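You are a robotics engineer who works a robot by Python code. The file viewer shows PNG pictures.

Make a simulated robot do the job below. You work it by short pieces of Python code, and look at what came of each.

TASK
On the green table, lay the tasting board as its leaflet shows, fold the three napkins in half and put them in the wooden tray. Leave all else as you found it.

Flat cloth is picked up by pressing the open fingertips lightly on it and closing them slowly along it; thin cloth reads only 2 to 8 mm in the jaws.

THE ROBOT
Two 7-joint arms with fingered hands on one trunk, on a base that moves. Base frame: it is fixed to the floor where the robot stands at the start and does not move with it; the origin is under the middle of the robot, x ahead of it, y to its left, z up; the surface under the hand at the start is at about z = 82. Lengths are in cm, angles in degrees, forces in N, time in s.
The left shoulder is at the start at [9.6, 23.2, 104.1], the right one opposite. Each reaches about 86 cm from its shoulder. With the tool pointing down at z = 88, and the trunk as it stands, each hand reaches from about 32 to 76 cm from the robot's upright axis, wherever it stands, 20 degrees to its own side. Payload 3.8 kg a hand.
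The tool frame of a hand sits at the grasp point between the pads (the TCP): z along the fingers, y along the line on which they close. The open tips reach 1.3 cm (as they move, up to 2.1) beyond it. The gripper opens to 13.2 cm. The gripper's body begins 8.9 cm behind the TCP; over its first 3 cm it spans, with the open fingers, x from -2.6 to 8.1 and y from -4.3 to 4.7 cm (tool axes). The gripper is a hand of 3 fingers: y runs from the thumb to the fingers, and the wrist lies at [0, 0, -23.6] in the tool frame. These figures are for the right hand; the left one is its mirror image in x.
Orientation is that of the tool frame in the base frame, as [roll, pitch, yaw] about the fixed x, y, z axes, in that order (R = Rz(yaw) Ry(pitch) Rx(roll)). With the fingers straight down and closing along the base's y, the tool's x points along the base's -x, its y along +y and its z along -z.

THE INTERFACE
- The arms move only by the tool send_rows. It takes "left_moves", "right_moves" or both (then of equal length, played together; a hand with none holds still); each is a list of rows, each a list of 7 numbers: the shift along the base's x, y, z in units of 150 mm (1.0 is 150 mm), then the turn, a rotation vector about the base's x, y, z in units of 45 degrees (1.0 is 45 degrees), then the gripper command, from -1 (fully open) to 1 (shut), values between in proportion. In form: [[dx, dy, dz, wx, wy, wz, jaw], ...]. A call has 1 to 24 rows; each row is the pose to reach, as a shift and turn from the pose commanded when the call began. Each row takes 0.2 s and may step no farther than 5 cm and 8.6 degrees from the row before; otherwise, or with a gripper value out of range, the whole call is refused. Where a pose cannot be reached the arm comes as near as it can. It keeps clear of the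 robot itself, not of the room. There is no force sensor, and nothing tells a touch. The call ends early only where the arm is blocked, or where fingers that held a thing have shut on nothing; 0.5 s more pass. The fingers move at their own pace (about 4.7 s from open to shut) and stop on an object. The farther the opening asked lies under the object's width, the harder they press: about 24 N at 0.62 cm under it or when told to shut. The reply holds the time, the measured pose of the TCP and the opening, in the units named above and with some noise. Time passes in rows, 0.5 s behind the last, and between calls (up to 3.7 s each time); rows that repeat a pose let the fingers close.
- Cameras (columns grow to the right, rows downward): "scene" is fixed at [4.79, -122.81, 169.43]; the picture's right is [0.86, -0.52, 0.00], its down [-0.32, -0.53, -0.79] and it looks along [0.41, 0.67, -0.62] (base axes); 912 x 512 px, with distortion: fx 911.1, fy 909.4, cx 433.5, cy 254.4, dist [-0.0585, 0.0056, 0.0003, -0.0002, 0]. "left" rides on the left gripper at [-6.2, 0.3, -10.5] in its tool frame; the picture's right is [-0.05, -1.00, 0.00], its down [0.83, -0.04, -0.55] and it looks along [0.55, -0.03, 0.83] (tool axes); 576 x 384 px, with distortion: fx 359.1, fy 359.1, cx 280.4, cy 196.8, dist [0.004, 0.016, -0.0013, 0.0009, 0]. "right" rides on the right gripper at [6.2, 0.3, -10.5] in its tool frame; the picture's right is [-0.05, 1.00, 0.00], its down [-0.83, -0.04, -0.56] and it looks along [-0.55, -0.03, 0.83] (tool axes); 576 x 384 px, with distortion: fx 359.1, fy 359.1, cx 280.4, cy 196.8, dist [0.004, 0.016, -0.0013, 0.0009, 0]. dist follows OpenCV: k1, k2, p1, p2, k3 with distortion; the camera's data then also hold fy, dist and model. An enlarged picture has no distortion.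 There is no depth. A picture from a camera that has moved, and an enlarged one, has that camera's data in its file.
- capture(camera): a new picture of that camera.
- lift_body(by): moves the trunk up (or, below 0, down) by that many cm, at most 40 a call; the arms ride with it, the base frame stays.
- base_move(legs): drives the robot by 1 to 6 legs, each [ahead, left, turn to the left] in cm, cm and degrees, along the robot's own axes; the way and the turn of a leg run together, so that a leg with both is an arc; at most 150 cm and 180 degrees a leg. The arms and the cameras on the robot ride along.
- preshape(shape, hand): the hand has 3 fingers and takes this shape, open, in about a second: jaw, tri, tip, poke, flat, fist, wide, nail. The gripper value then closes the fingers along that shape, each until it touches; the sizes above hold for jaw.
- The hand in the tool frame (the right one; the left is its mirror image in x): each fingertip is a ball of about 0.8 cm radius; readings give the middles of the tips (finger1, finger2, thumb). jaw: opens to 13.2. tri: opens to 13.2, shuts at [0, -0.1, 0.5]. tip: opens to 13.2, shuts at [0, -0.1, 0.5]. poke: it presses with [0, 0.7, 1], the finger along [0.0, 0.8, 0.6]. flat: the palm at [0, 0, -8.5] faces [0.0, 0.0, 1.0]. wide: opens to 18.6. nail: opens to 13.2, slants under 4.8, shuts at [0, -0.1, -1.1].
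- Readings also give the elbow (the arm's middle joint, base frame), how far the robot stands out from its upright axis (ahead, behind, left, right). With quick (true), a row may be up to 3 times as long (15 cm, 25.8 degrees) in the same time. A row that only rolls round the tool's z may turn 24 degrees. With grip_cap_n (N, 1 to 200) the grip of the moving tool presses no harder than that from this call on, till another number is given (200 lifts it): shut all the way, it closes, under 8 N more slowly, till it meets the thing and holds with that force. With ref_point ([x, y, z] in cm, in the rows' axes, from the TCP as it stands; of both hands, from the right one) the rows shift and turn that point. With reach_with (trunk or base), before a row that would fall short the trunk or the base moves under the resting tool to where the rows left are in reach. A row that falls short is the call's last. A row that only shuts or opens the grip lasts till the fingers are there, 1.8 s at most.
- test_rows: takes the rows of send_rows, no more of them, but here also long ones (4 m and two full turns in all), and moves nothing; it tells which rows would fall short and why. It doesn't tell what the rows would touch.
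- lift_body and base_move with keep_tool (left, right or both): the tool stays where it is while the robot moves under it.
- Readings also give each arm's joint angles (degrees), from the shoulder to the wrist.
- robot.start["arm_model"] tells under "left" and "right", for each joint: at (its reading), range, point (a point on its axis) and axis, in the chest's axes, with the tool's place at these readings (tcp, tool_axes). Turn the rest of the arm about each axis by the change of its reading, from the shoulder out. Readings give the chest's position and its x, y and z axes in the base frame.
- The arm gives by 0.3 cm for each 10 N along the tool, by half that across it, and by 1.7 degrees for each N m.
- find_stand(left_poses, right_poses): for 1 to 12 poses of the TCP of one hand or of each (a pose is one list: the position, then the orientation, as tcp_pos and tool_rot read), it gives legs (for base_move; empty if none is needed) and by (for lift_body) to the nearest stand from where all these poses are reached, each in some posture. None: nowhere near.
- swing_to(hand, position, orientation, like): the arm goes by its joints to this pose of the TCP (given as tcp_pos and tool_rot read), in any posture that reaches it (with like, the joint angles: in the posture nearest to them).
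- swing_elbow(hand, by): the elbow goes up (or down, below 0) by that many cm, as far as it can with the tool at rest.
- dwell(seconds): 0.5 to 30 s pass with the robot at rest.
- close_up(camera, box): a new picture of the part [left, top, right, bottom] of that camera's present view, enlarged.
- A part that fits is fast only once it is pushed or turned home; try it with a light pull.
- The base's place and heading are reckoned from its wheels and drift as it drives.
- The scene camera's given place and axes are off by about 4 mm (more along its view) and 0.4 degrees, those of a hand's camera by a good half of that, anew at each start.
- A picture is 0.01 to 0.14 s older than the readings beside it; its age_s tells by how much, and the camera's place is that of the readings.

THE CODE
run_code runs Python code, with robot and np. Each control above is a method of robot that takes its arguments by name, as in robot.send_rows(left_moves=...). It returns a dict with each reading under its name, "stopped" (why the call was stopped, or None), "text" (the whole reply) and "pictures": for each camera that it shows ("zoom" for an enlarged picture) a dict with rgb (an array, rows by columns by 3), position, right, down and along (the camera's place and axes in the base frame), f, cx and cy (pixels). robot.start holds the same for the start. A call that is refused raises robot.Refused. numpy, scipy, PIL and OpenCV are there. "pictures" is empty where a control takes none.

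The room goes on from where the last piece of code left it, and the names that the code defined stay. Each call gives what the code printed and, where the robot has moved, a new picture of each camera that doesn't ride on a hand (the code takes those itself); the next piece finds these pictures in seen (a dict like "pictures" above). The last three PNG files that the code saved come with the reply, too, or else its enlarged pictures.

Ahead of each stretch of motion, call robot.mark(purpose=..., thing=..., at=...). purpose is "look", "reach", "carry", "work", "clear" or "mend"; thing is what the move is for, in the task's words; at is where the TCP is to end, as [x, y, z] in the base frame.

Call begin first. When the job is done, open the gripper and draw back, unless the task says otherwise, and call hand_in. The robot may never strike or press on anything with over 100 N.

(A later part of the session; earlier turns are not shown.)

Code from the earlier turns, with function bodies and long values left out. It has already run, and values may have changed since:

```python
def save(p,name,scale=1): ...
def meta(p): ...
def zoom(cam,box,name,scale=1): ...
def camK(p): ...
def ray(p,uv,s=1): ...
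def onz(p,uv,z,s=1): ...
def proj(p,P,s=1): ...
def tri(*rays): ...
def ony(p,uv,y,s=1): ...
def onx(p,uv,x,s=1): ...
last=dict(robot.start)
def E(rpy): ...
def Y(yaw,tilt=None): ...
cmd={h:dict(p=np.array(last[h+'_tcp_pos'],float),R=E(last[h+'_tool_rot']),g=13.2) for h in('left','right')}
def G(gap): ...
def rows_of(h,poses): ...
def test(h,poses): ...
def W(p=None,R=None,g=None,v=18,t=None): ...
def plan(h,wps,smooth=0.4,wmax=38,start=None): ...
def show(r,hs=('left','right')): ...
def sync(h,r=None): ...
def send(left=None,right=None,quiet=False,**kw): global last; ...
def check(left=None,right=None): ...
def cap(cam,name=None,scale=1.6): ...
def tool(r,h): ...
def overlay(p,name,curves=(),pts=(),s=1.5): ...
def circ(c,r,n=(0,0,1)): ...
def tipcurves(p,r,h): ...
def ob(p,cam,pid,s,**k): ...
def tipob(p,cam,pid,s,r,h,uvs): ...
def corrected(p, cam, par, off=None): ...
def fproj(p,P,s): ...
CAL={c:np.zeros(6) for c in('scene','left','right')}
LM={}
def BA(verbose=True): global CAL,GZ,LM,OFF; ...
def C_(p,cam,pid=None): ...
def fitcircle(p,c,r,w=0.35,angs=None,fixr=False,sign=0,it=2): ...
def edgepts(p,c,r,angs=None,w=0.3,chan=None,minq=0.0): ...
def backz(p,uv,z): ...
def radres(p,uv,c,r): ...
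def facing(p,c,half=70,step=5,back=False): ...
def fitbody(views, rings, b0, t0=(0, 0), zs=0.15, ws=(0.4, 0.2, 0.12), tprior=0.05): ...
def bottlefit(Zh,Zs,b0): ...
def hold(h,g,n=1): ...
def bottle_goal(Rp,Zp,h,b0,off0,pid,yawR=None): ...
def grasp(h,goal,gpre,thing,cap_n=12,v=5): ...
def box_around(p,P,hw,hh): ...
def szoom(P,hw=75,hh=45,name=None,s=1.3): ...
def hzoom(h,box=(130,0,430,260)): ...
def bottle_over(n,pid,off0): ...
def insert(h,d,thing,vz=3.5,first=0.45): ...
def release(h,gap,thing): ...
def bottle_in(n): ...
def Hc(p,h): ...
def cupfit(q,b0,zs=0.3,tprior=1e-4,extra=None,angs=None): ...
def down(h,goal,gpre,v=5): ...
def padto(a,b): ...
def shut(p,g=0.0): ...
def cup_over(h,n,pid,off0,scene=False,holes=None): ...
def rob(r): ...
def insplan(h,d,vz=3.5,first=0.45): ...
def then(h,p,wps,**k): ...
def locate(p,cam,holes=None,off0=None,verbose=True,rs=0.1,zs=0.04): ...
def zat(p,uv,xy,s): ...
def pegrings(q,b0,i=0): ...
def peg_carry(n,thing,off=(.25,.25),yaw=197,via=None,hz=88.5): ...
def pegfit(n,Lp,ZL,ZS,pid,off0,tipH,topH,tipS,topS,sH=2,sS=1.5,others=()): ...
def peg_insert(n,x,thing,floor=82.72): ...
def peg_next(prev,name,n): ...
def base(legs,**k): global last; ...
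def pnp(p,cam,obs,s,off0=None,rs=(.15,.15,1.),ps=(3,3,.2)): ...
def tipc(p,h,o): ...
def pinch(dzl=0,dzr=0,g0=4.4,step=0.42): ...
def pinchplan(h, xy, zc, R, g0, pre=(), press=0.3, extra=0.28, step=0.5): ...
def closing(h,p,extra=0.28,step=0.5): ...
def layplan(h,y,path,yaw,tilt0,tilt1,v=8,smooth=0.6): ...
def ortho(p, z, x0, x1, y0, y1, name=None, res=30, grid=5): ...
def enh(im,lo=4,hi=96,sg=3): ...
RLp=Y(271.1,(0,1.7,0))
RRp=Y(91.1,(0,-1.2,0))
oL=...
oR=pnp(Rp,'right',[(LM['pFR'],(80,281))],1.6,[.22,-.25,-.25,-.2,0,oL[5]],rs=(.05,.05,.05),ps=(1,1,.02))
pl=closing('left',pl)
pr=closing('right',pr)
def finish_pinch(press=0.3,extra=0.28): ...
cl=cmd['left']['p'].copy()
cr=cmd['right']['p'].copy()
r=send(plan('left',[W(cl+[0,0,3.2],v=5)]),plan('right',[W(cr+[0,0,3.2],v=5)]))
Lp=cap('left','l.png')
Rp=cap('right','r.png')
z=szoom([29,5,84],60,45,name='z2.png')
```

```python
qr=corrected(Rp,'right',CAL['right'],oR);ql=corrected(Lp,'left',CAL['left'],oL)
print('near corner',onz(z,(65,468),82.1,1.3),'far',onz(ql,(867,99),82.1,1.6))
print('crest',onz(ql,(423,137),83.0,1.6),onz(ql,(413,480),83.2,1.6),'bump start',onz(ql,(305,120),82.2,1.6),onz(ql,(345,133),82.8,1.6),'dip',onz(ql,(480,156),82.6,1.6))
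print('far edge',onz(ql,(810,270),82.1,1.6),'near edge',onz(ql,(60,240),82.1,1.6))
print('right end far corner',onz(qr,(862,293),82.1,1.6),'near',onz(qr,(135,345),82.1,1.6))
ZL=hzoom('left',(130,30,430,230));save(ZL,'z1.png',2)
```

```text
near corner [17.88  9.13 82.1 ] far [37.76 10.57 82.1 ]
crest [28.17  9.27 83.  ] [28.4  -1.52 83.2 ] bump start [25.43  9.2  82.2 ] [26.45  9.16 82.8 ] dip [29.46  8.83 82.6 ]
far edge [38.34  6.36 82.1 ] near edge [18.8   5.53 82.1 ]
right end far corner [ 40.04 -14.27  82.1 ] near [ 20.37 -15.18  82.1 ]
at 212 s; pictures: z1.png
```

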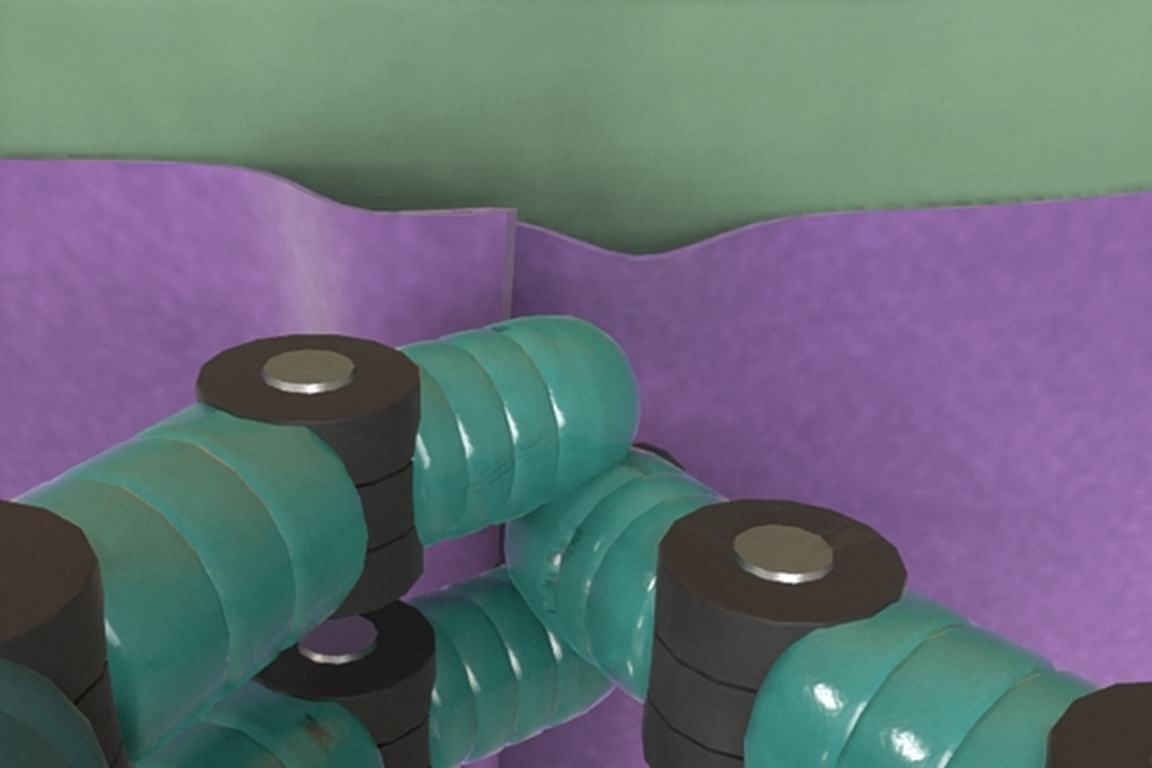

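```python
RLq=Y(271.1,(0,0.9,0))
robot.mark(purpose='mend',thing='purple napkin',at=[27.35,5.9,82.8])
pl=plan('left',[W((27.35,5.9,85.0),RLq,3.3),W((27.35,5.9,82.92),v=3)])
pl=closing('left',pl);print(len(pl))
r=send(pl);print(r['left_fingertips'])
Lp=cap('left','l.png');ZL=hzoom('left',(170,70,390,250));save(ZL,'z1.png',2)
```

```text
18
t 217.8 stopped: None
  left [27.23, 5.84, 83.08] [179.1, 0.2, -88.9] gap 0.96 err [-0.12 -0.06  0.44] q [124.2, 83.1, -89.8, 116.4, -78.0, 80.9, 59.8]
[[-1.19, 0.95, 0.31], [1.18, 0.71, 0.31], [0.0, -0.43, -0.14]]
at 218 s; pictures: scene, l.png, z1.png
```

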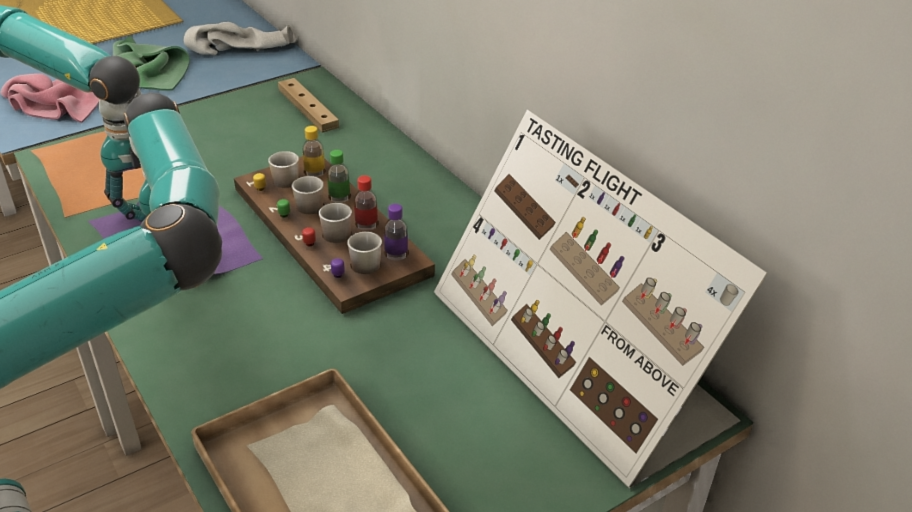

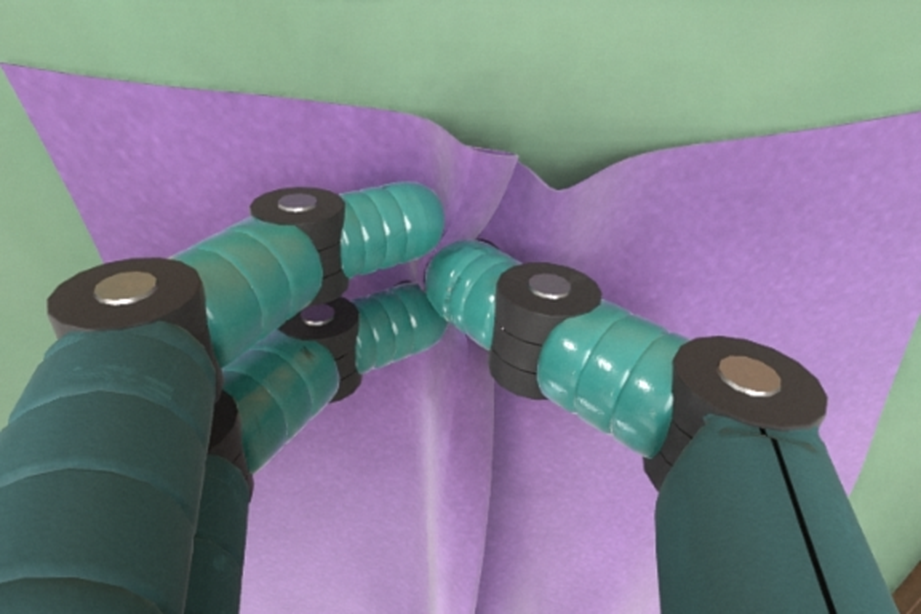

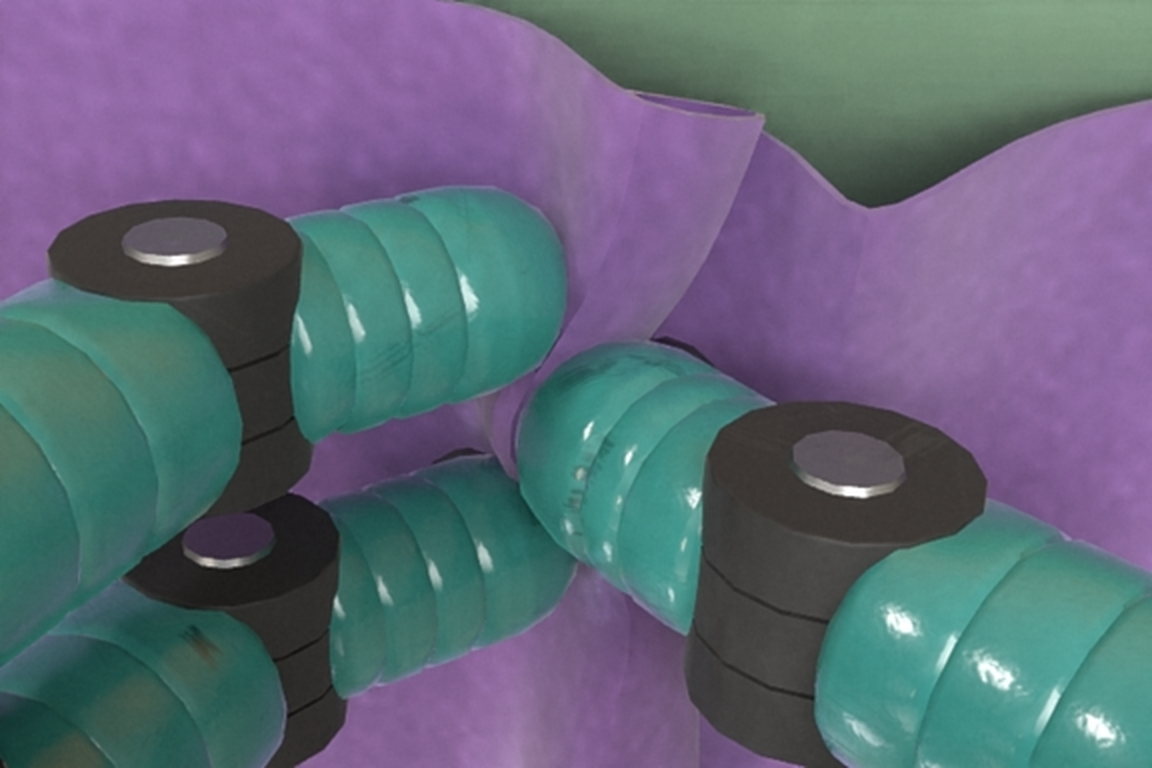

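```python
robot.mark(purpose='work',thing='purple napkin',at=[28.2,5.9,97.3])
pl=plan('left',[W((27.6,5.85,86),v=5),W((28.2,5.9,97.3),v=7)])
pr=plan('right',[W((28.75,-11.7,86.3),t=0.67),W((28.7,-11.7,97.6),v=7)])
if check(pl,pr):
    r=send(pl,pr);print(r['left_fingertips'],r['right_fingertips'])
    Lp=cap('left','l.png');Rp=cap('right','r.png')
    z=szoom([29,-3,90],110,80,name='z2.png')
```

```text
t 221.1 stopped: None
  left [28.25, 5.88, 97.32] [179.2, 0.2, -89.0] gap 0.59 err [ 0.05 -0.02  0.02] q [137.5, 82.2, -82.5, 105.7, -66.0, 99.0, 55.8]
  right [28.72, -11.7, 97.68] [178.9, 0.0, 91.0] gap 0.56 err [ 0.02 -0.    0.08] q [139.2, 32.8, -73.0, 79.4, 107.7, -99.7, 78.4]
[[-1.24, 0.66, 0.35], [1.22, 0.58, 0.32], [0.01, -0.43, -0.01]] [[1.25, 0.63, 0.27], [-1.23, 0.46, 0.35], [0.05, -0.57, -0.02]]
at 222 s; pictures: scene, l.png, r.png, z2.png
```

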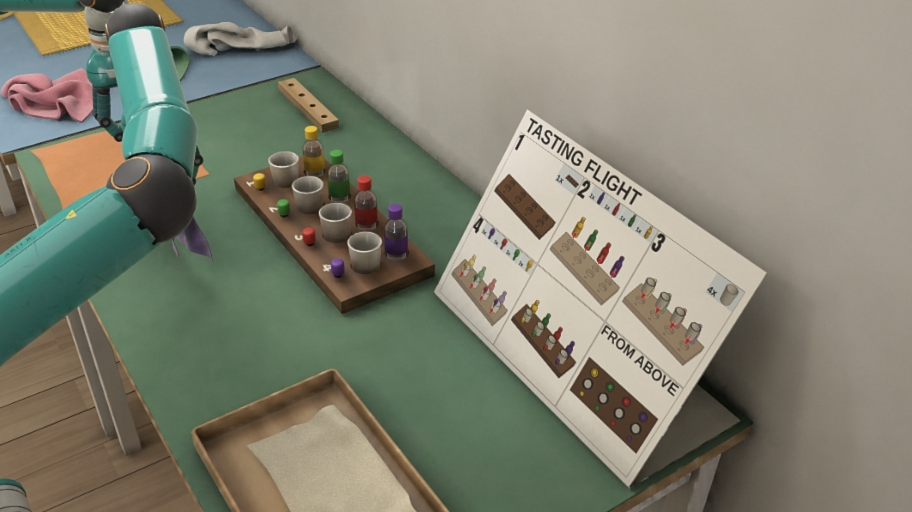

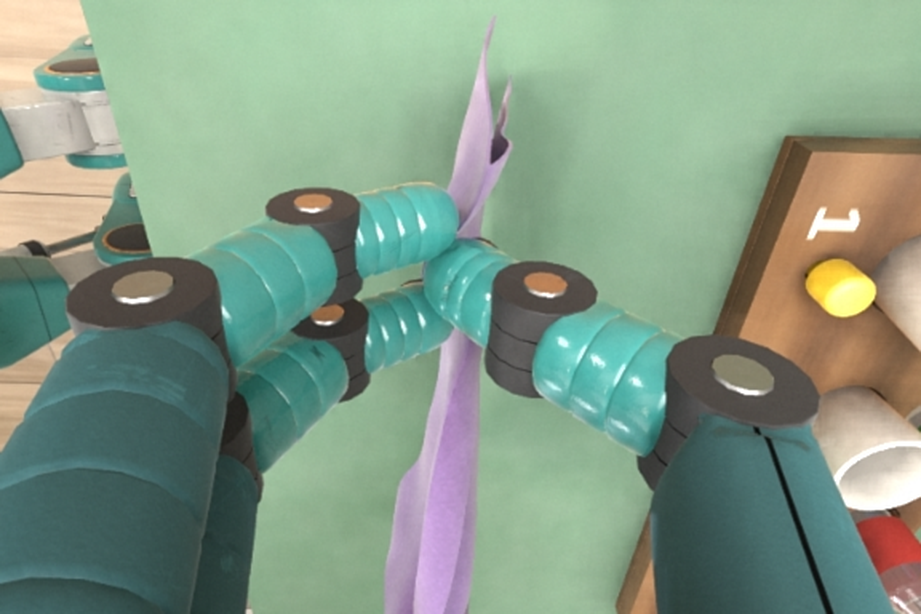

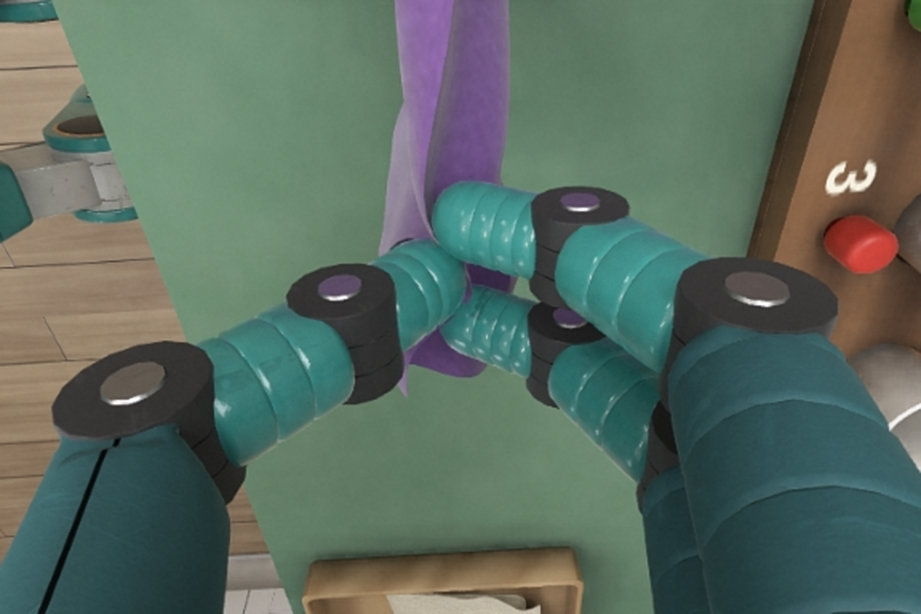

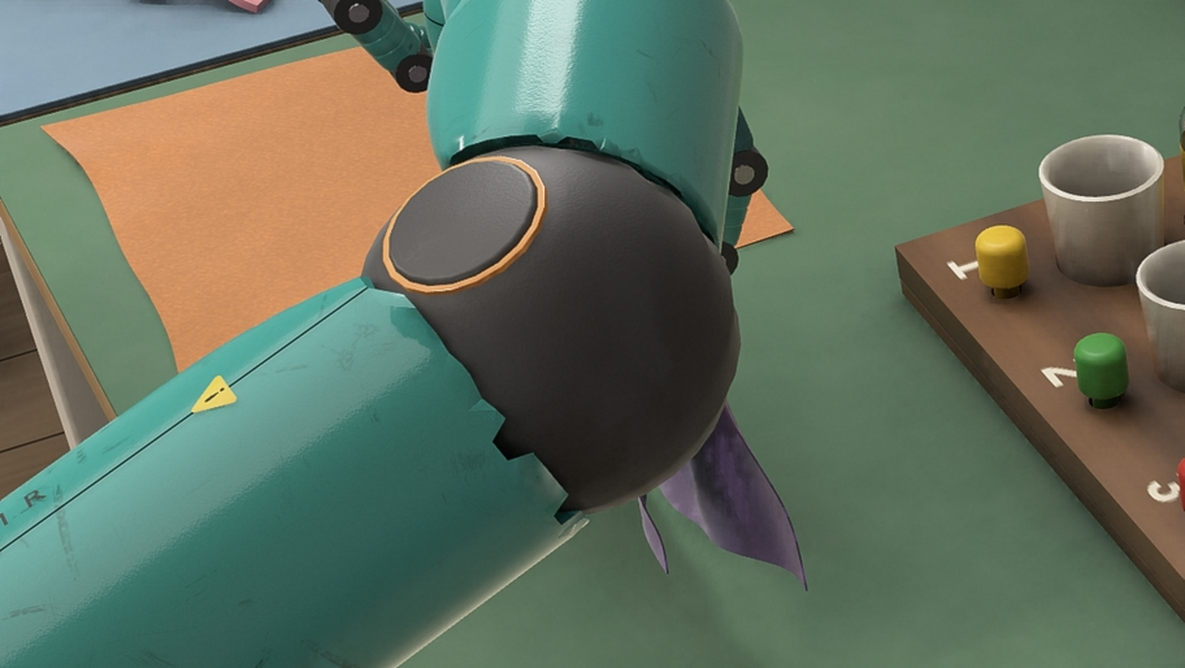

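```python
for uv in[(667,573),(806,590)]:
    print([ony(z,uv,y,1.3) for y in(-13.5,-15,-16.5)])
qr=corrected(Rp,'right',CAL['right'],oR);ql=corrected(Lp,'left',CAL['left'],oL)
for uv in[(494,17),(510,75)]:
    print([onz(ql,uv,zz,1.6) for zz in(83,85,87)])
ZL=hzoom('left',(220,0,380,140));save(ZL,'z1.png',2)
ZR=hzoom('right',(190,100,370,260));save(ZR,'z3.png',2)
```

```text
[array([ 27.44, -13.5 ,  86.64]), array([ 27.13, -15.  ,  87.78]), array([ 26.82, -16.5 ,  88.92])]
[array([ 32.2 , -13.5 ,  83.93]), array([ 31.83, -15.  ,  85.1 ]), array([ 31.45, -16.5 ,  86.28])]
[array([29.76,  9.74, 83.  ]), array([29.63,  9.94, 85.  ]), array([29.5 , 10.14, 87.  ])]
[array([30.65,  7.71, 83.  ]), array([30.45,  8.07, 85.  ]), array([30.25,  8.44, 87.  ])]
at 222 s; pictures: z1.png, z3.png
```

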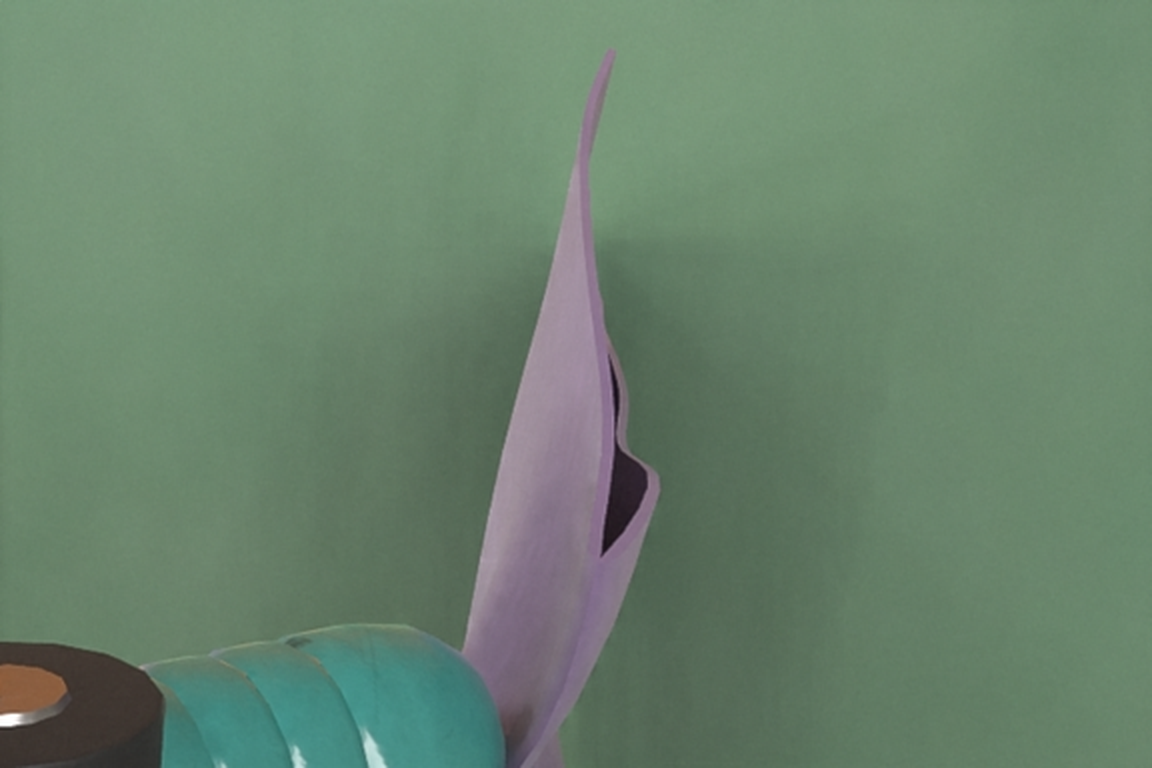

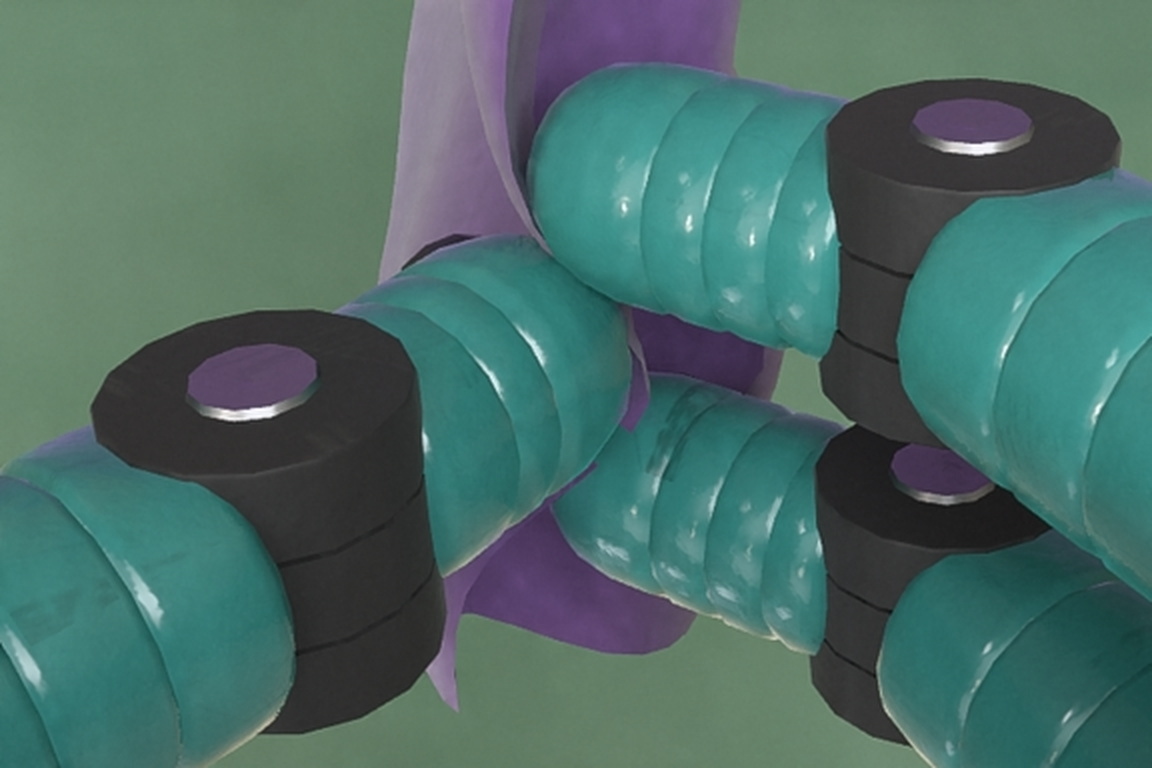

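```python
robot.mark(purpose='carry',thing='purple napkin',at=[31,-51.6,86])
pl=plan('left',[W((13.4,-23.4,97.2),Y(271.1),v=13)],smooth=0.8)
pr=plan('right',[W((13.9,-41.0,97.0),Y(91.1),v=13)],smooth=0.8)
print(len(pl),len(pr))
if check(pl,pr):
    r=send(pl,pr)
    if not r['stopped']:
        r=base([[0,-28,0]]);cmd['left']['g']=cmd['right']['g']=0.0
    Lp=cap('left','l.png');Rp=cap('right','r.png')
```

```text
17 17
t 225.8 stopped: None
  left [13.39, -23.42, 97.18] [-179.8, -0.1, -88.9] gap 0.59 err [-0.01 -0.02 -0.02] q [152.1, 40.2, -80.4, 110.2, -56.9, 84.3, 102.4]
  right [13.86, -41.02, 97.05] [179.7, 0.0, 91.2] gap 0.56 err [-0.04 -0.02  0.05] q [127.1, 93.0, -58.2, 135.0, 124.4, -100.4, 75.4]
time: 229.1
left_tcp_pos: [13.28, -52.08, 97.19]
left_tool_rot: [-179.9, -0.2, -88.8]
left_finger_gap: 0.59
left_shape: jaw
left_fingertips: [[-1.24, 0.66, 0.35], [1.2, 0.43, 0.23], [0.01, -0.43, -0.01]]
left_joint angles: [152.1, 40.3, -80.4, 110.2, -56.9, 84.3, 102.4]
left_elbow: [16.61, -22.4, 122.11]
right_tcp_pos: [13.8, -69.68, 97.06]
right_tool_rot: [179.8, 0.0, 91.2]
right_finger_gap: 0.56
right_shape: jaw
right_fingertips: [[1.25, 0.63, 0.27], [-1.23, 0.46, 0.35], [0.05, -0.57, -0.02]]
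right_joint angles: [127.1, 92.9, -58.3, 135.0, 124.4, -100.4, 75.4]
right_elbow: [4.69, -97.4, 113.6]
trunk travel left (down, up): [-32.6, 15.5]
robot x, y, heading: [-19.76, -46.76, -0.0]
stands out: [44.0, 28.0, 31.0, 57.0]
chest position: [-14.73, -46.96, 102.63]
chest axes: [[0.8586, 0.001, -0.5127], [-0.0016, 1.0, -0.0007], [0.5127, 0.0014, 0.8586]]
at 229 s; pictures: scene, l.png, r.png
```

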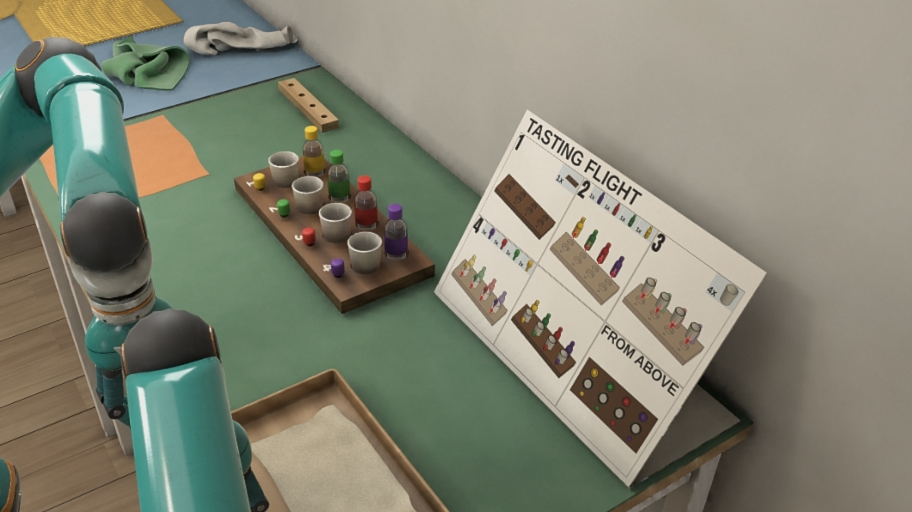

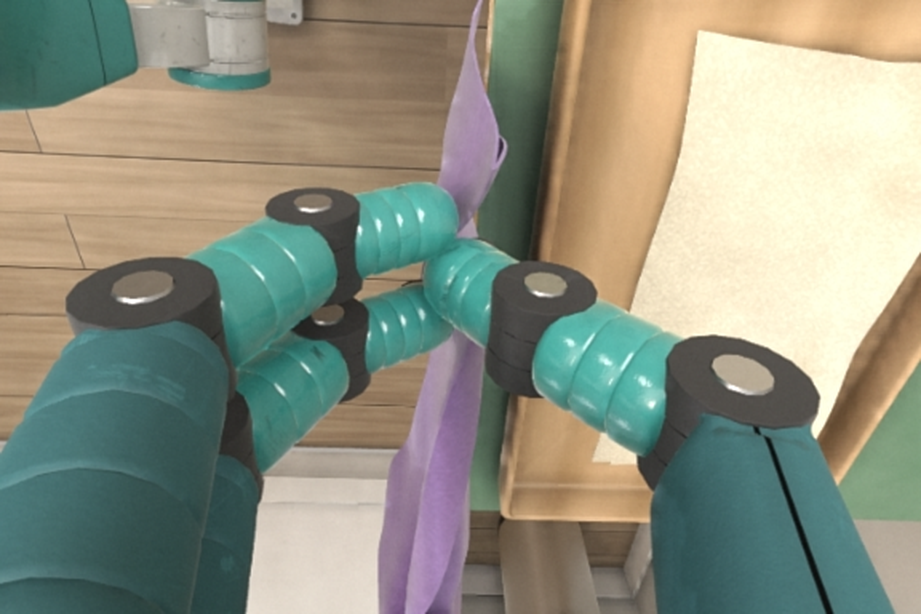

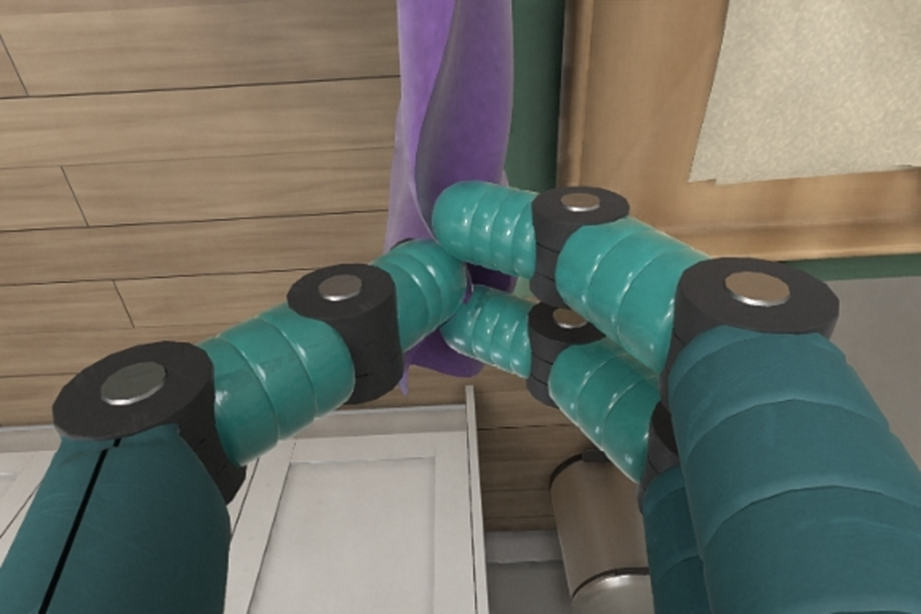

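```python
import inspect
Lp=cap('left','Lp.png');Rp=cap('right','Rp.png')
z=szoom(np.array([22,-60,88]),110,70,'S.png')
print(last['text'])
```

```text
time: 229.1
left_tcp_pos: [13.28, -52.08, 97.19]
left_tool_rot: [-179.9, -0.2, -88.8]
left_finger_gap: 0.59
left_shape: jaw
left_fingertips: [[-1.24, 0.66, 0.35], [1.2, 0.43, 0.23], [0.01, -0.43, -0.01]]
left_joint angles: [152.1, 40.3, -80.4, 110.2, -56.9, 84.3, 102.4]
left_elbow: [16.61, -22.4, 122.11]
right_tcp_pos: [13.8, -69.68, 97.06]
right_tool_rot: [179.8, 0.0, 91.2]
right_finger_gap: 0.56
right_shape: jaw
right_fingertips: [[1.25, 0.63, 0.27], [-1.23, 0.46, 0.35], [0.05, -0.57, -0.02]]
right_joint angles: [127.1, 92.9, -58.3, 135.0, 124.4, -100.4, 75.4]
right_elbow: [4.69, -97.4, 113.6]
trunk travel left (down, up): [-32.6, 15.5]
robot x, y, heading: [-19.76, -46.76, -0.0]
stands out: [44.0, 28.0, 31.0, 57.0]
chest position: [-14.73, -46.96, 102.63]
chest axes: [[0.8586, 0.001, -0.5127], [-0.0016, 1.0, -0.0007], [0.5127, 0.0014, 0.8586]]
at 229 s; pictures: Lp.png, Rp.png, S.png
```

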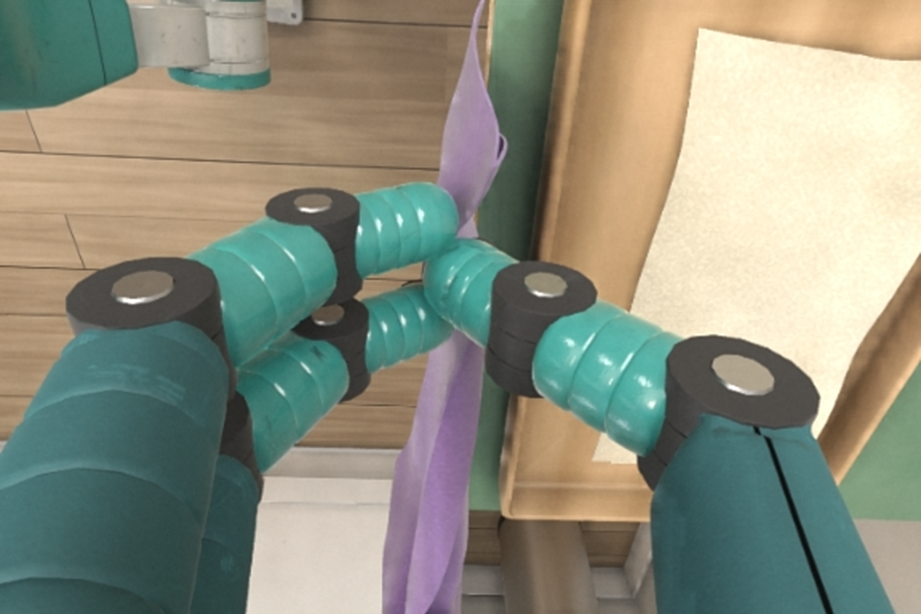

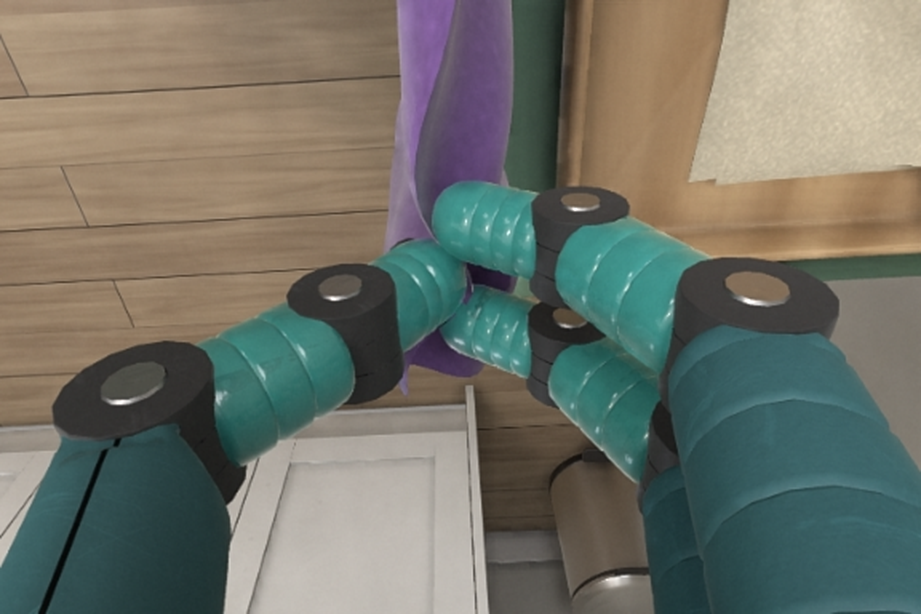

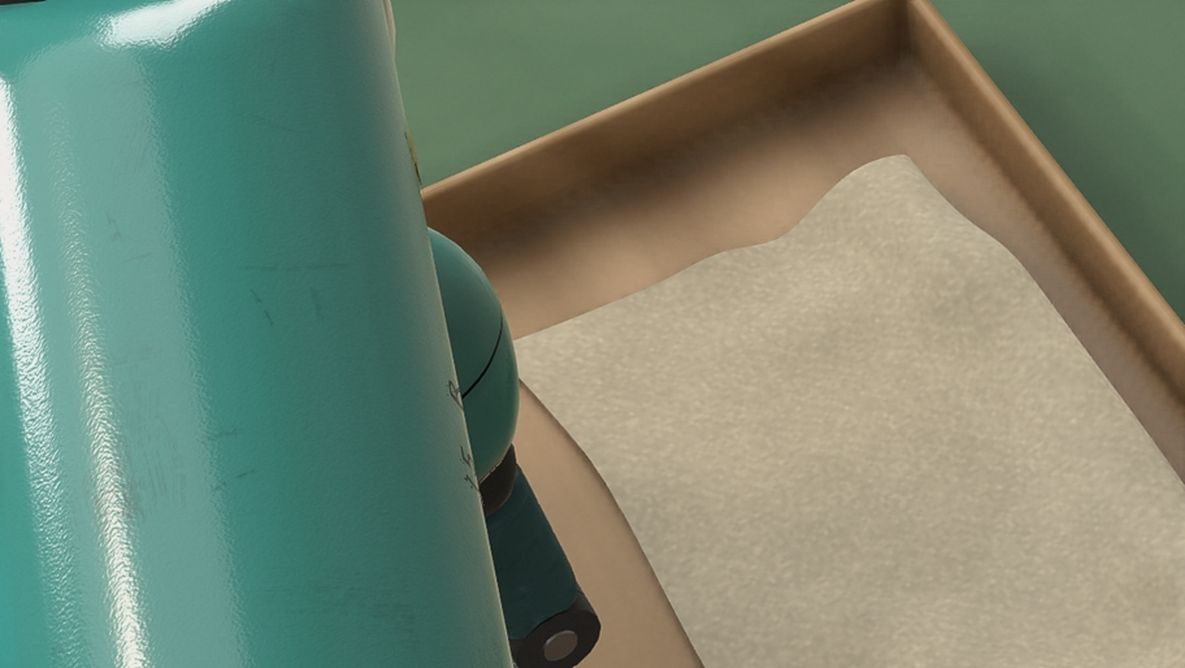

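```python
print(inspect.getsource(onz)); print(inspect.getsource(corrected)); print({k:v for k,v in LM.items()})
Lc=corrected(Lp,'left',CAL['left'],np.zeros(6));Rc=corrected(Rp,'right',CAL['right'],np.zeros(6))
for nm,c,pts in(('L',Lc,[((698,31),83.1),((502,514),84.8),((565,2),84.8),((594,462),83.1),((780,520),84.8)]),('R',Rc,[((690,181),83.1),((567,2),84.8),((558,185),84.8),((920,255),84.8),((800,258),84.8)])):
    for uv,z in pts:
        print(nm,uv,onz(c,uv[0]/1.6,uv[1]/1.6,z) if True else None)
ortho(Lc,83.2,10,42,-80,-42,'oL.png',res=24);ortho(Rc,83.2,10,42,-80,-42,'oR.png',res=24)
```

```text
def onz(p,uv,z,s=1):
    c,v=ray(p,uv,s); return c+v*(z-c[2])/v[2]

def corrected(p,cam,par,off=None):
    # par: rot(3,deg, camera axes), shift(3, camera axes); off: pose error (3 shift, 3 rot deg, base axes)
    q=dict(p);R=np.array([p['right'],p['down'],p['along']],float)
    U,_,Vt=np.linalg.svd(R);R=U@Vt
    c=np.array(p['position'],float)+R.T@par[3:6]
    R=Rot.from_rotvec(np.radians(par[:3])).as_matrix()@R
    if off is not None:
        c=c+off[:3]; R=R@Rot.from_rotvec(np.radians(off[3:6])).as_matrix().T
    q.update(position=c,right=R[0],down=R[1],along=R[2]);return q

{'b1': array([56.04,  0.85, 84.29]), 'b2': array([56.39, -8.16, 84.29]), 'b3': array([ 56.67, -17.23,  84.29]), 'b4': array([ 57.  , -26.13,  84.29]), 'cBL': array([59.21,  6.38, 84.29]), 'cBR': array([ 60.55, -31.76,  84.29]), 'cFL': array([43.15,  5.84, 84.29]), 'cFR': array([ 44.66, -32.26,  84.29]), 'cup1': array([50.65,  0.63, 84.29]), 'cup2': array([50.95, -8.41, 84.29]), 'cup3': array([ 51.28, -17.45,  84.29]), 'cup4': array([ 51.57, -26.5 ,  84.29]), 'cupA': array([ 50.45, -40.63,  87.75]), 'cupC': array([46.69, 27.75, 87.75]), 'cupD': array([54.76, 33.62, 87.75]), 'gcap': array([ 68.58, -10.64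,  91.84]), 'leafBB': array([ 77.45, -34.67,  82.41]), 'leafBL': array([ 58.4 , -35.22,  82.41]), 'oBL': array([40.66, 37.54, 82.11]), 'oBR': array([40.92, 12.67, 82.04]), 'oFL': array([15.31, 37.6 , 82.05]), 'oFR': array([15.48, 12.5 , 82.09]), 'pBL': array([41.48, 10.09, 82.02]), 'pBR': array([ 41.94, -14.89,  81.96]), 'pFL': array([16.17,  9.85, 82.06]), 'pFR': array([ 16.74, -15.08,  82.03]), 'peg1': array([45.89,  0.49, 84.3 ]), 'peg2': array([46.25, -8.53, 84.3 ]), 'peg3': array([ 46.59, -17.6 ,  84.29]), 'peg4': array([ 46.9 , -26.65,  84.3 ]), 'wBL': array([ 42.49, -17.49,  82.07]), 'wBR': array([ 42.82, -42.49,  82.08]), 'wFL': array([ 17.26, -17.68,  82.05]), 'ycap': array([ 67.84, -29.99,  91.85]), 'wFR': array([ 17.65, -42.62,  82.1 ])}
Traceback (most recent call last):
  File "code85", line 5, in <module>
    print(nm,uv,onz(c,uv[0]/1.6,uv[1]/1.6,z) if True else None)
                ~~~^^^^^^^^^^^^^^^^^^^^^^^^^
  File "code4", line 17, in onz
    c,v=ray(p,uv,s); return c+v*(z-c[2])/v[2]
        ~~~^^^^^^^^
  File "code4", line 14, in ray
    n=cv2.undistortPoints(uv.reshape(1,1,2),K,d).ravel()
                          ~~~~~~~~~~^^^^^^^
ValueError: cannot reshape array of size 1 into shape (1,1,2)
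at 229 s; pictures: none, as the robot has not moved
```

```python
for nm,c,pts in(('L',Lc,[((698,31),83.1),((502,514),84.8),((565,2),84.8),((594,462),83.1),((780,520),84.8)]),('R',Rc,[((690,181),83.1),((567,2),84.8),((558,185),84.8),((920,255),84.8),((800,258),84.8)])):
    for uv,z in pts:
        print(nm,uv,onz(c,uv,z,1.6))
ortho(Lc,83.2,10,42,-80,-42,'oL.png',res=24);ortho(Rc,83.2,10,42,-80,-42,'oR.png',res=24)
```

```text
L (698, 31) [ 22.68 -48.73  83.1 ]
L (502, 514) [ 18.37 -75.91  84.8 ]
L (565, 2) [ 17.1  -47.97  84.8 ]
L (594, 462) [ 23.83 -72.74  83.1 ]
L (780, 520) [ 35.7  -75.23  84.8 ]
R (690, 181) [ 24.19 -73.14  83.1 ]
R (567, 2) [ 17.91 -65.93  84.8 ]
R (558, 185) [ 18.13 -72.48  84.8 ]
R (920, 255) [ 34.08 -76.19  84.8 ]
R (800, 258) [ 28.99 -76.16  84.8 ]
at 229 s; pictures: oL.png, oR.png
```

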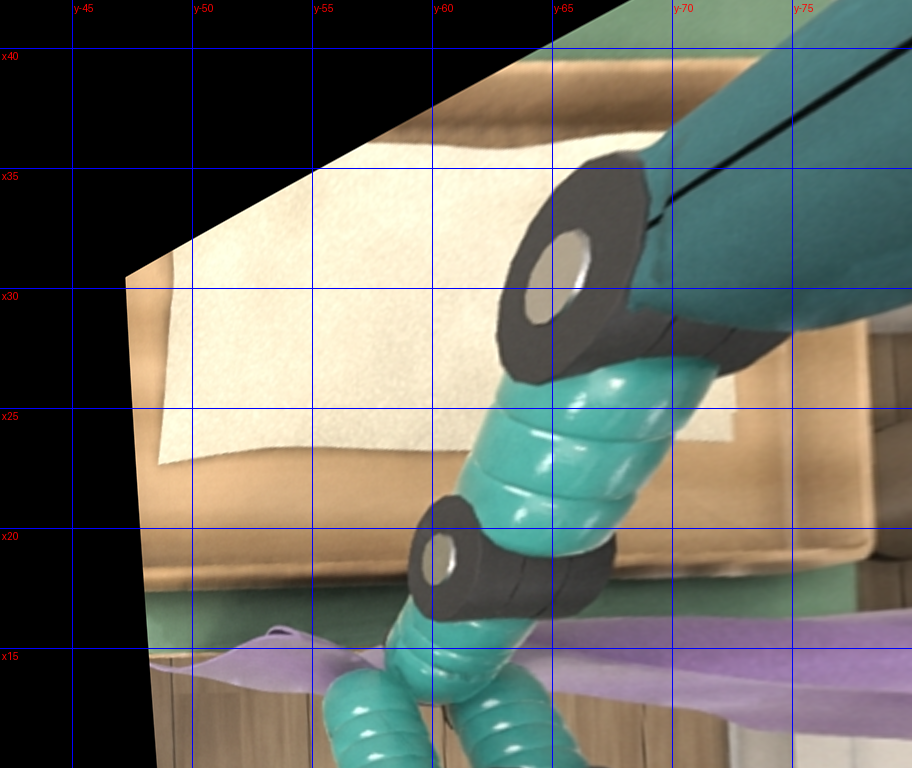

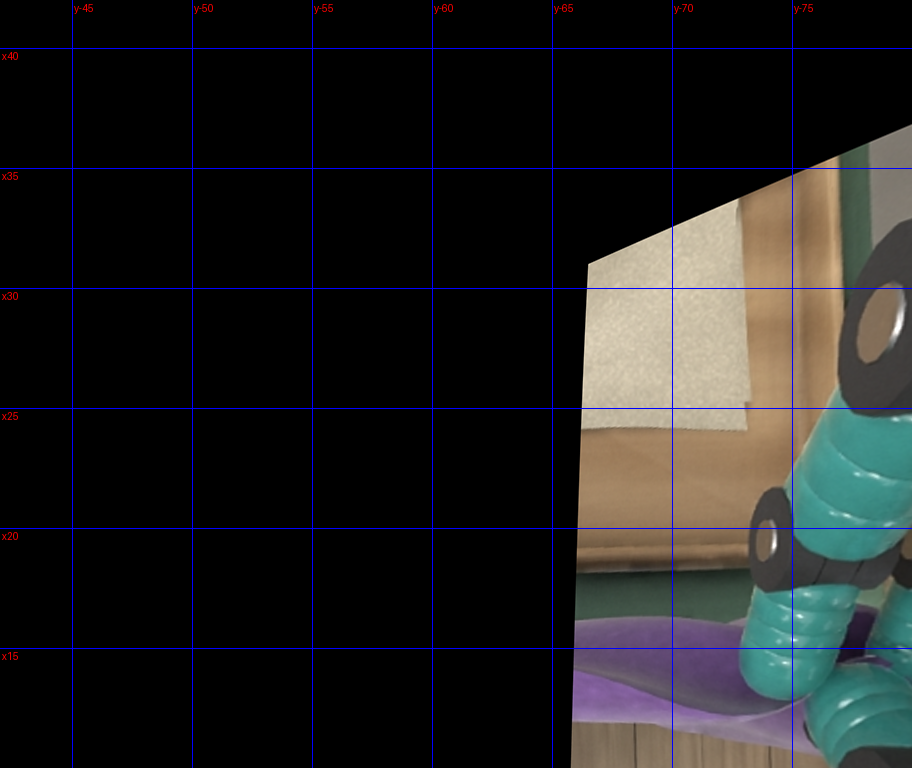

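```python
DT=[.4,.4,.6,.5,.5,.5,.5]
pl=layplan('left',-51.6,[(13.5,96.7),(14.8,96.1),(18.6,94.8),(22.5,92.8),(26,90.5),(28.7,88.2),(30.7,86.3)],271.6,0,5)
pr=layplan('right',-69.2,[(14.1,96.3),(15.4,95.6),(19.2,94.4),(23.1,92.6),(26.6,90.5),(29.3,88.4),(31.3,86.6)],91.6,0,5)
print(check(pl,pr))
robot.mark(purpose='carry',thing='purple napkin',at=[31,-60.4,86.4])
r=send(pl,pr)
Lp=cap('left','Lp.png');Rp=cap('right','Rp.png')
```

```text
True
t 233.8 stopped: None
  left [30.73, -51.7, 86.31] [174.8, 0.1, -88.6] gap 0.59 err [ 0.03 -0.1   0.01] q [134.6, 33.8, -88.4, 79.0, -67.5, 85.7, 73.3]
  right [31.29, -69.24, 86.58] [-175.4, 0.0, 91.5] gap 0.56 err [-0.01 -0.04 -0.02] q [114.3, 73.6, -69.7, 101.7, 102.7, -96.5, 54.0]
at 234 s; pictures: scene, Lp.png, Rp.png
```

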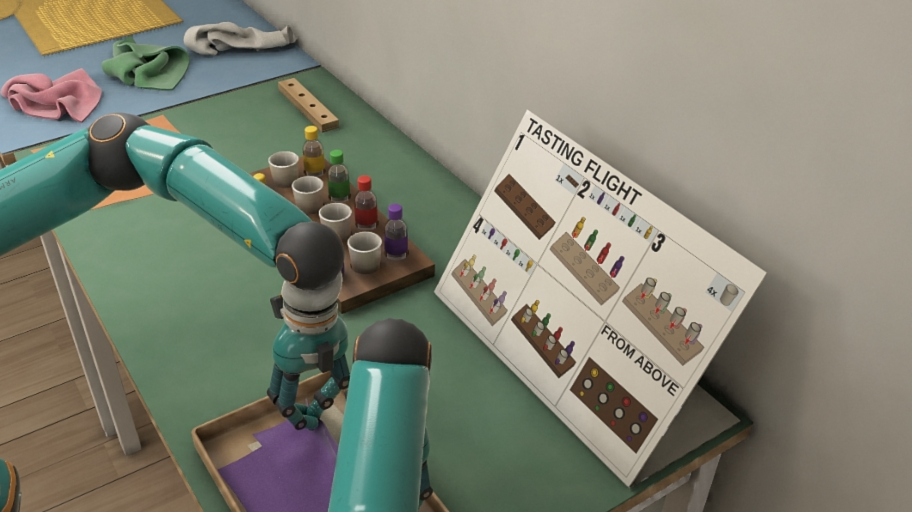

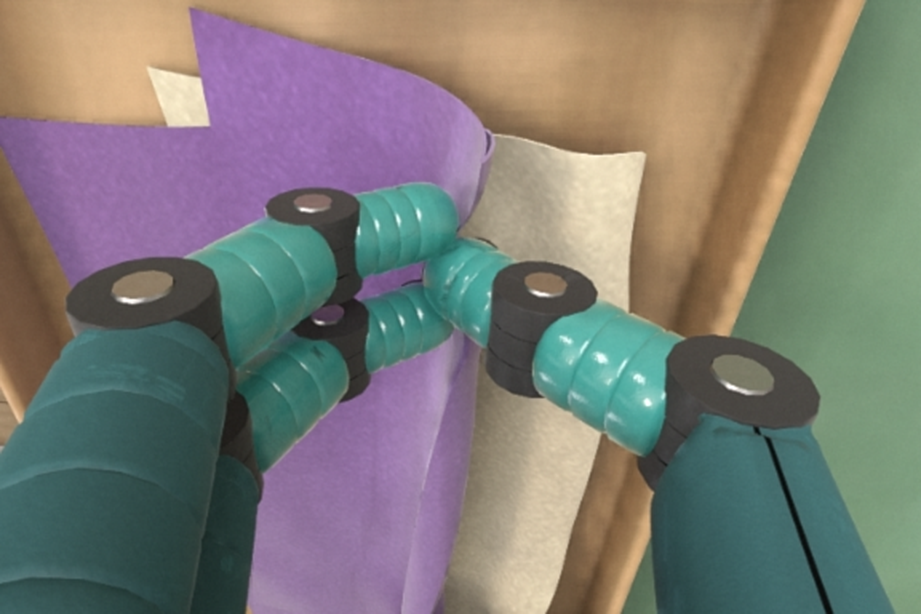

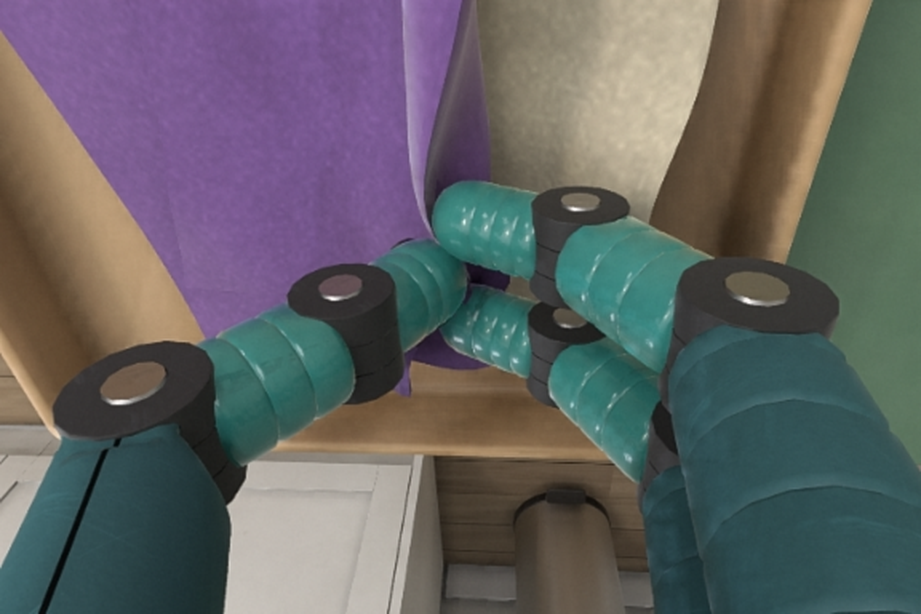

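```python
Lc=corrected(Lp,'left',CAL['left'],np.zeros(6));Rc=corrected(Rp,'right',CAL['right'],np.zeros(6))
ortho(Lc,83.3,15,42,-78,-43,'oL.png',res=26);ortho(Rc,83.3,15,42,-78,-43,'oR.png',res=26)
z=szoom(np.array([25,-54,84]),100,60,'S.png')
for uv in[(191,8),(211,126),(0,117),(148,67),(490,135)]: print(uv,onz(Lc,uv,83.3,1.6))
```

```text
(191, 8) [ 24.61 -47.5   83.3 ]
(211, 126) [ 24.65 -49.97  83.3 ]
(0, 117) [ 19.4  -50.33  83.3 ]
(148, 67) [ 23.38 -48.79  83.3 ]
(490, 135) [ 31.28 -49.5   83.3 ]
at 234 s; pictures: oL.png, oR.png, S.png
```

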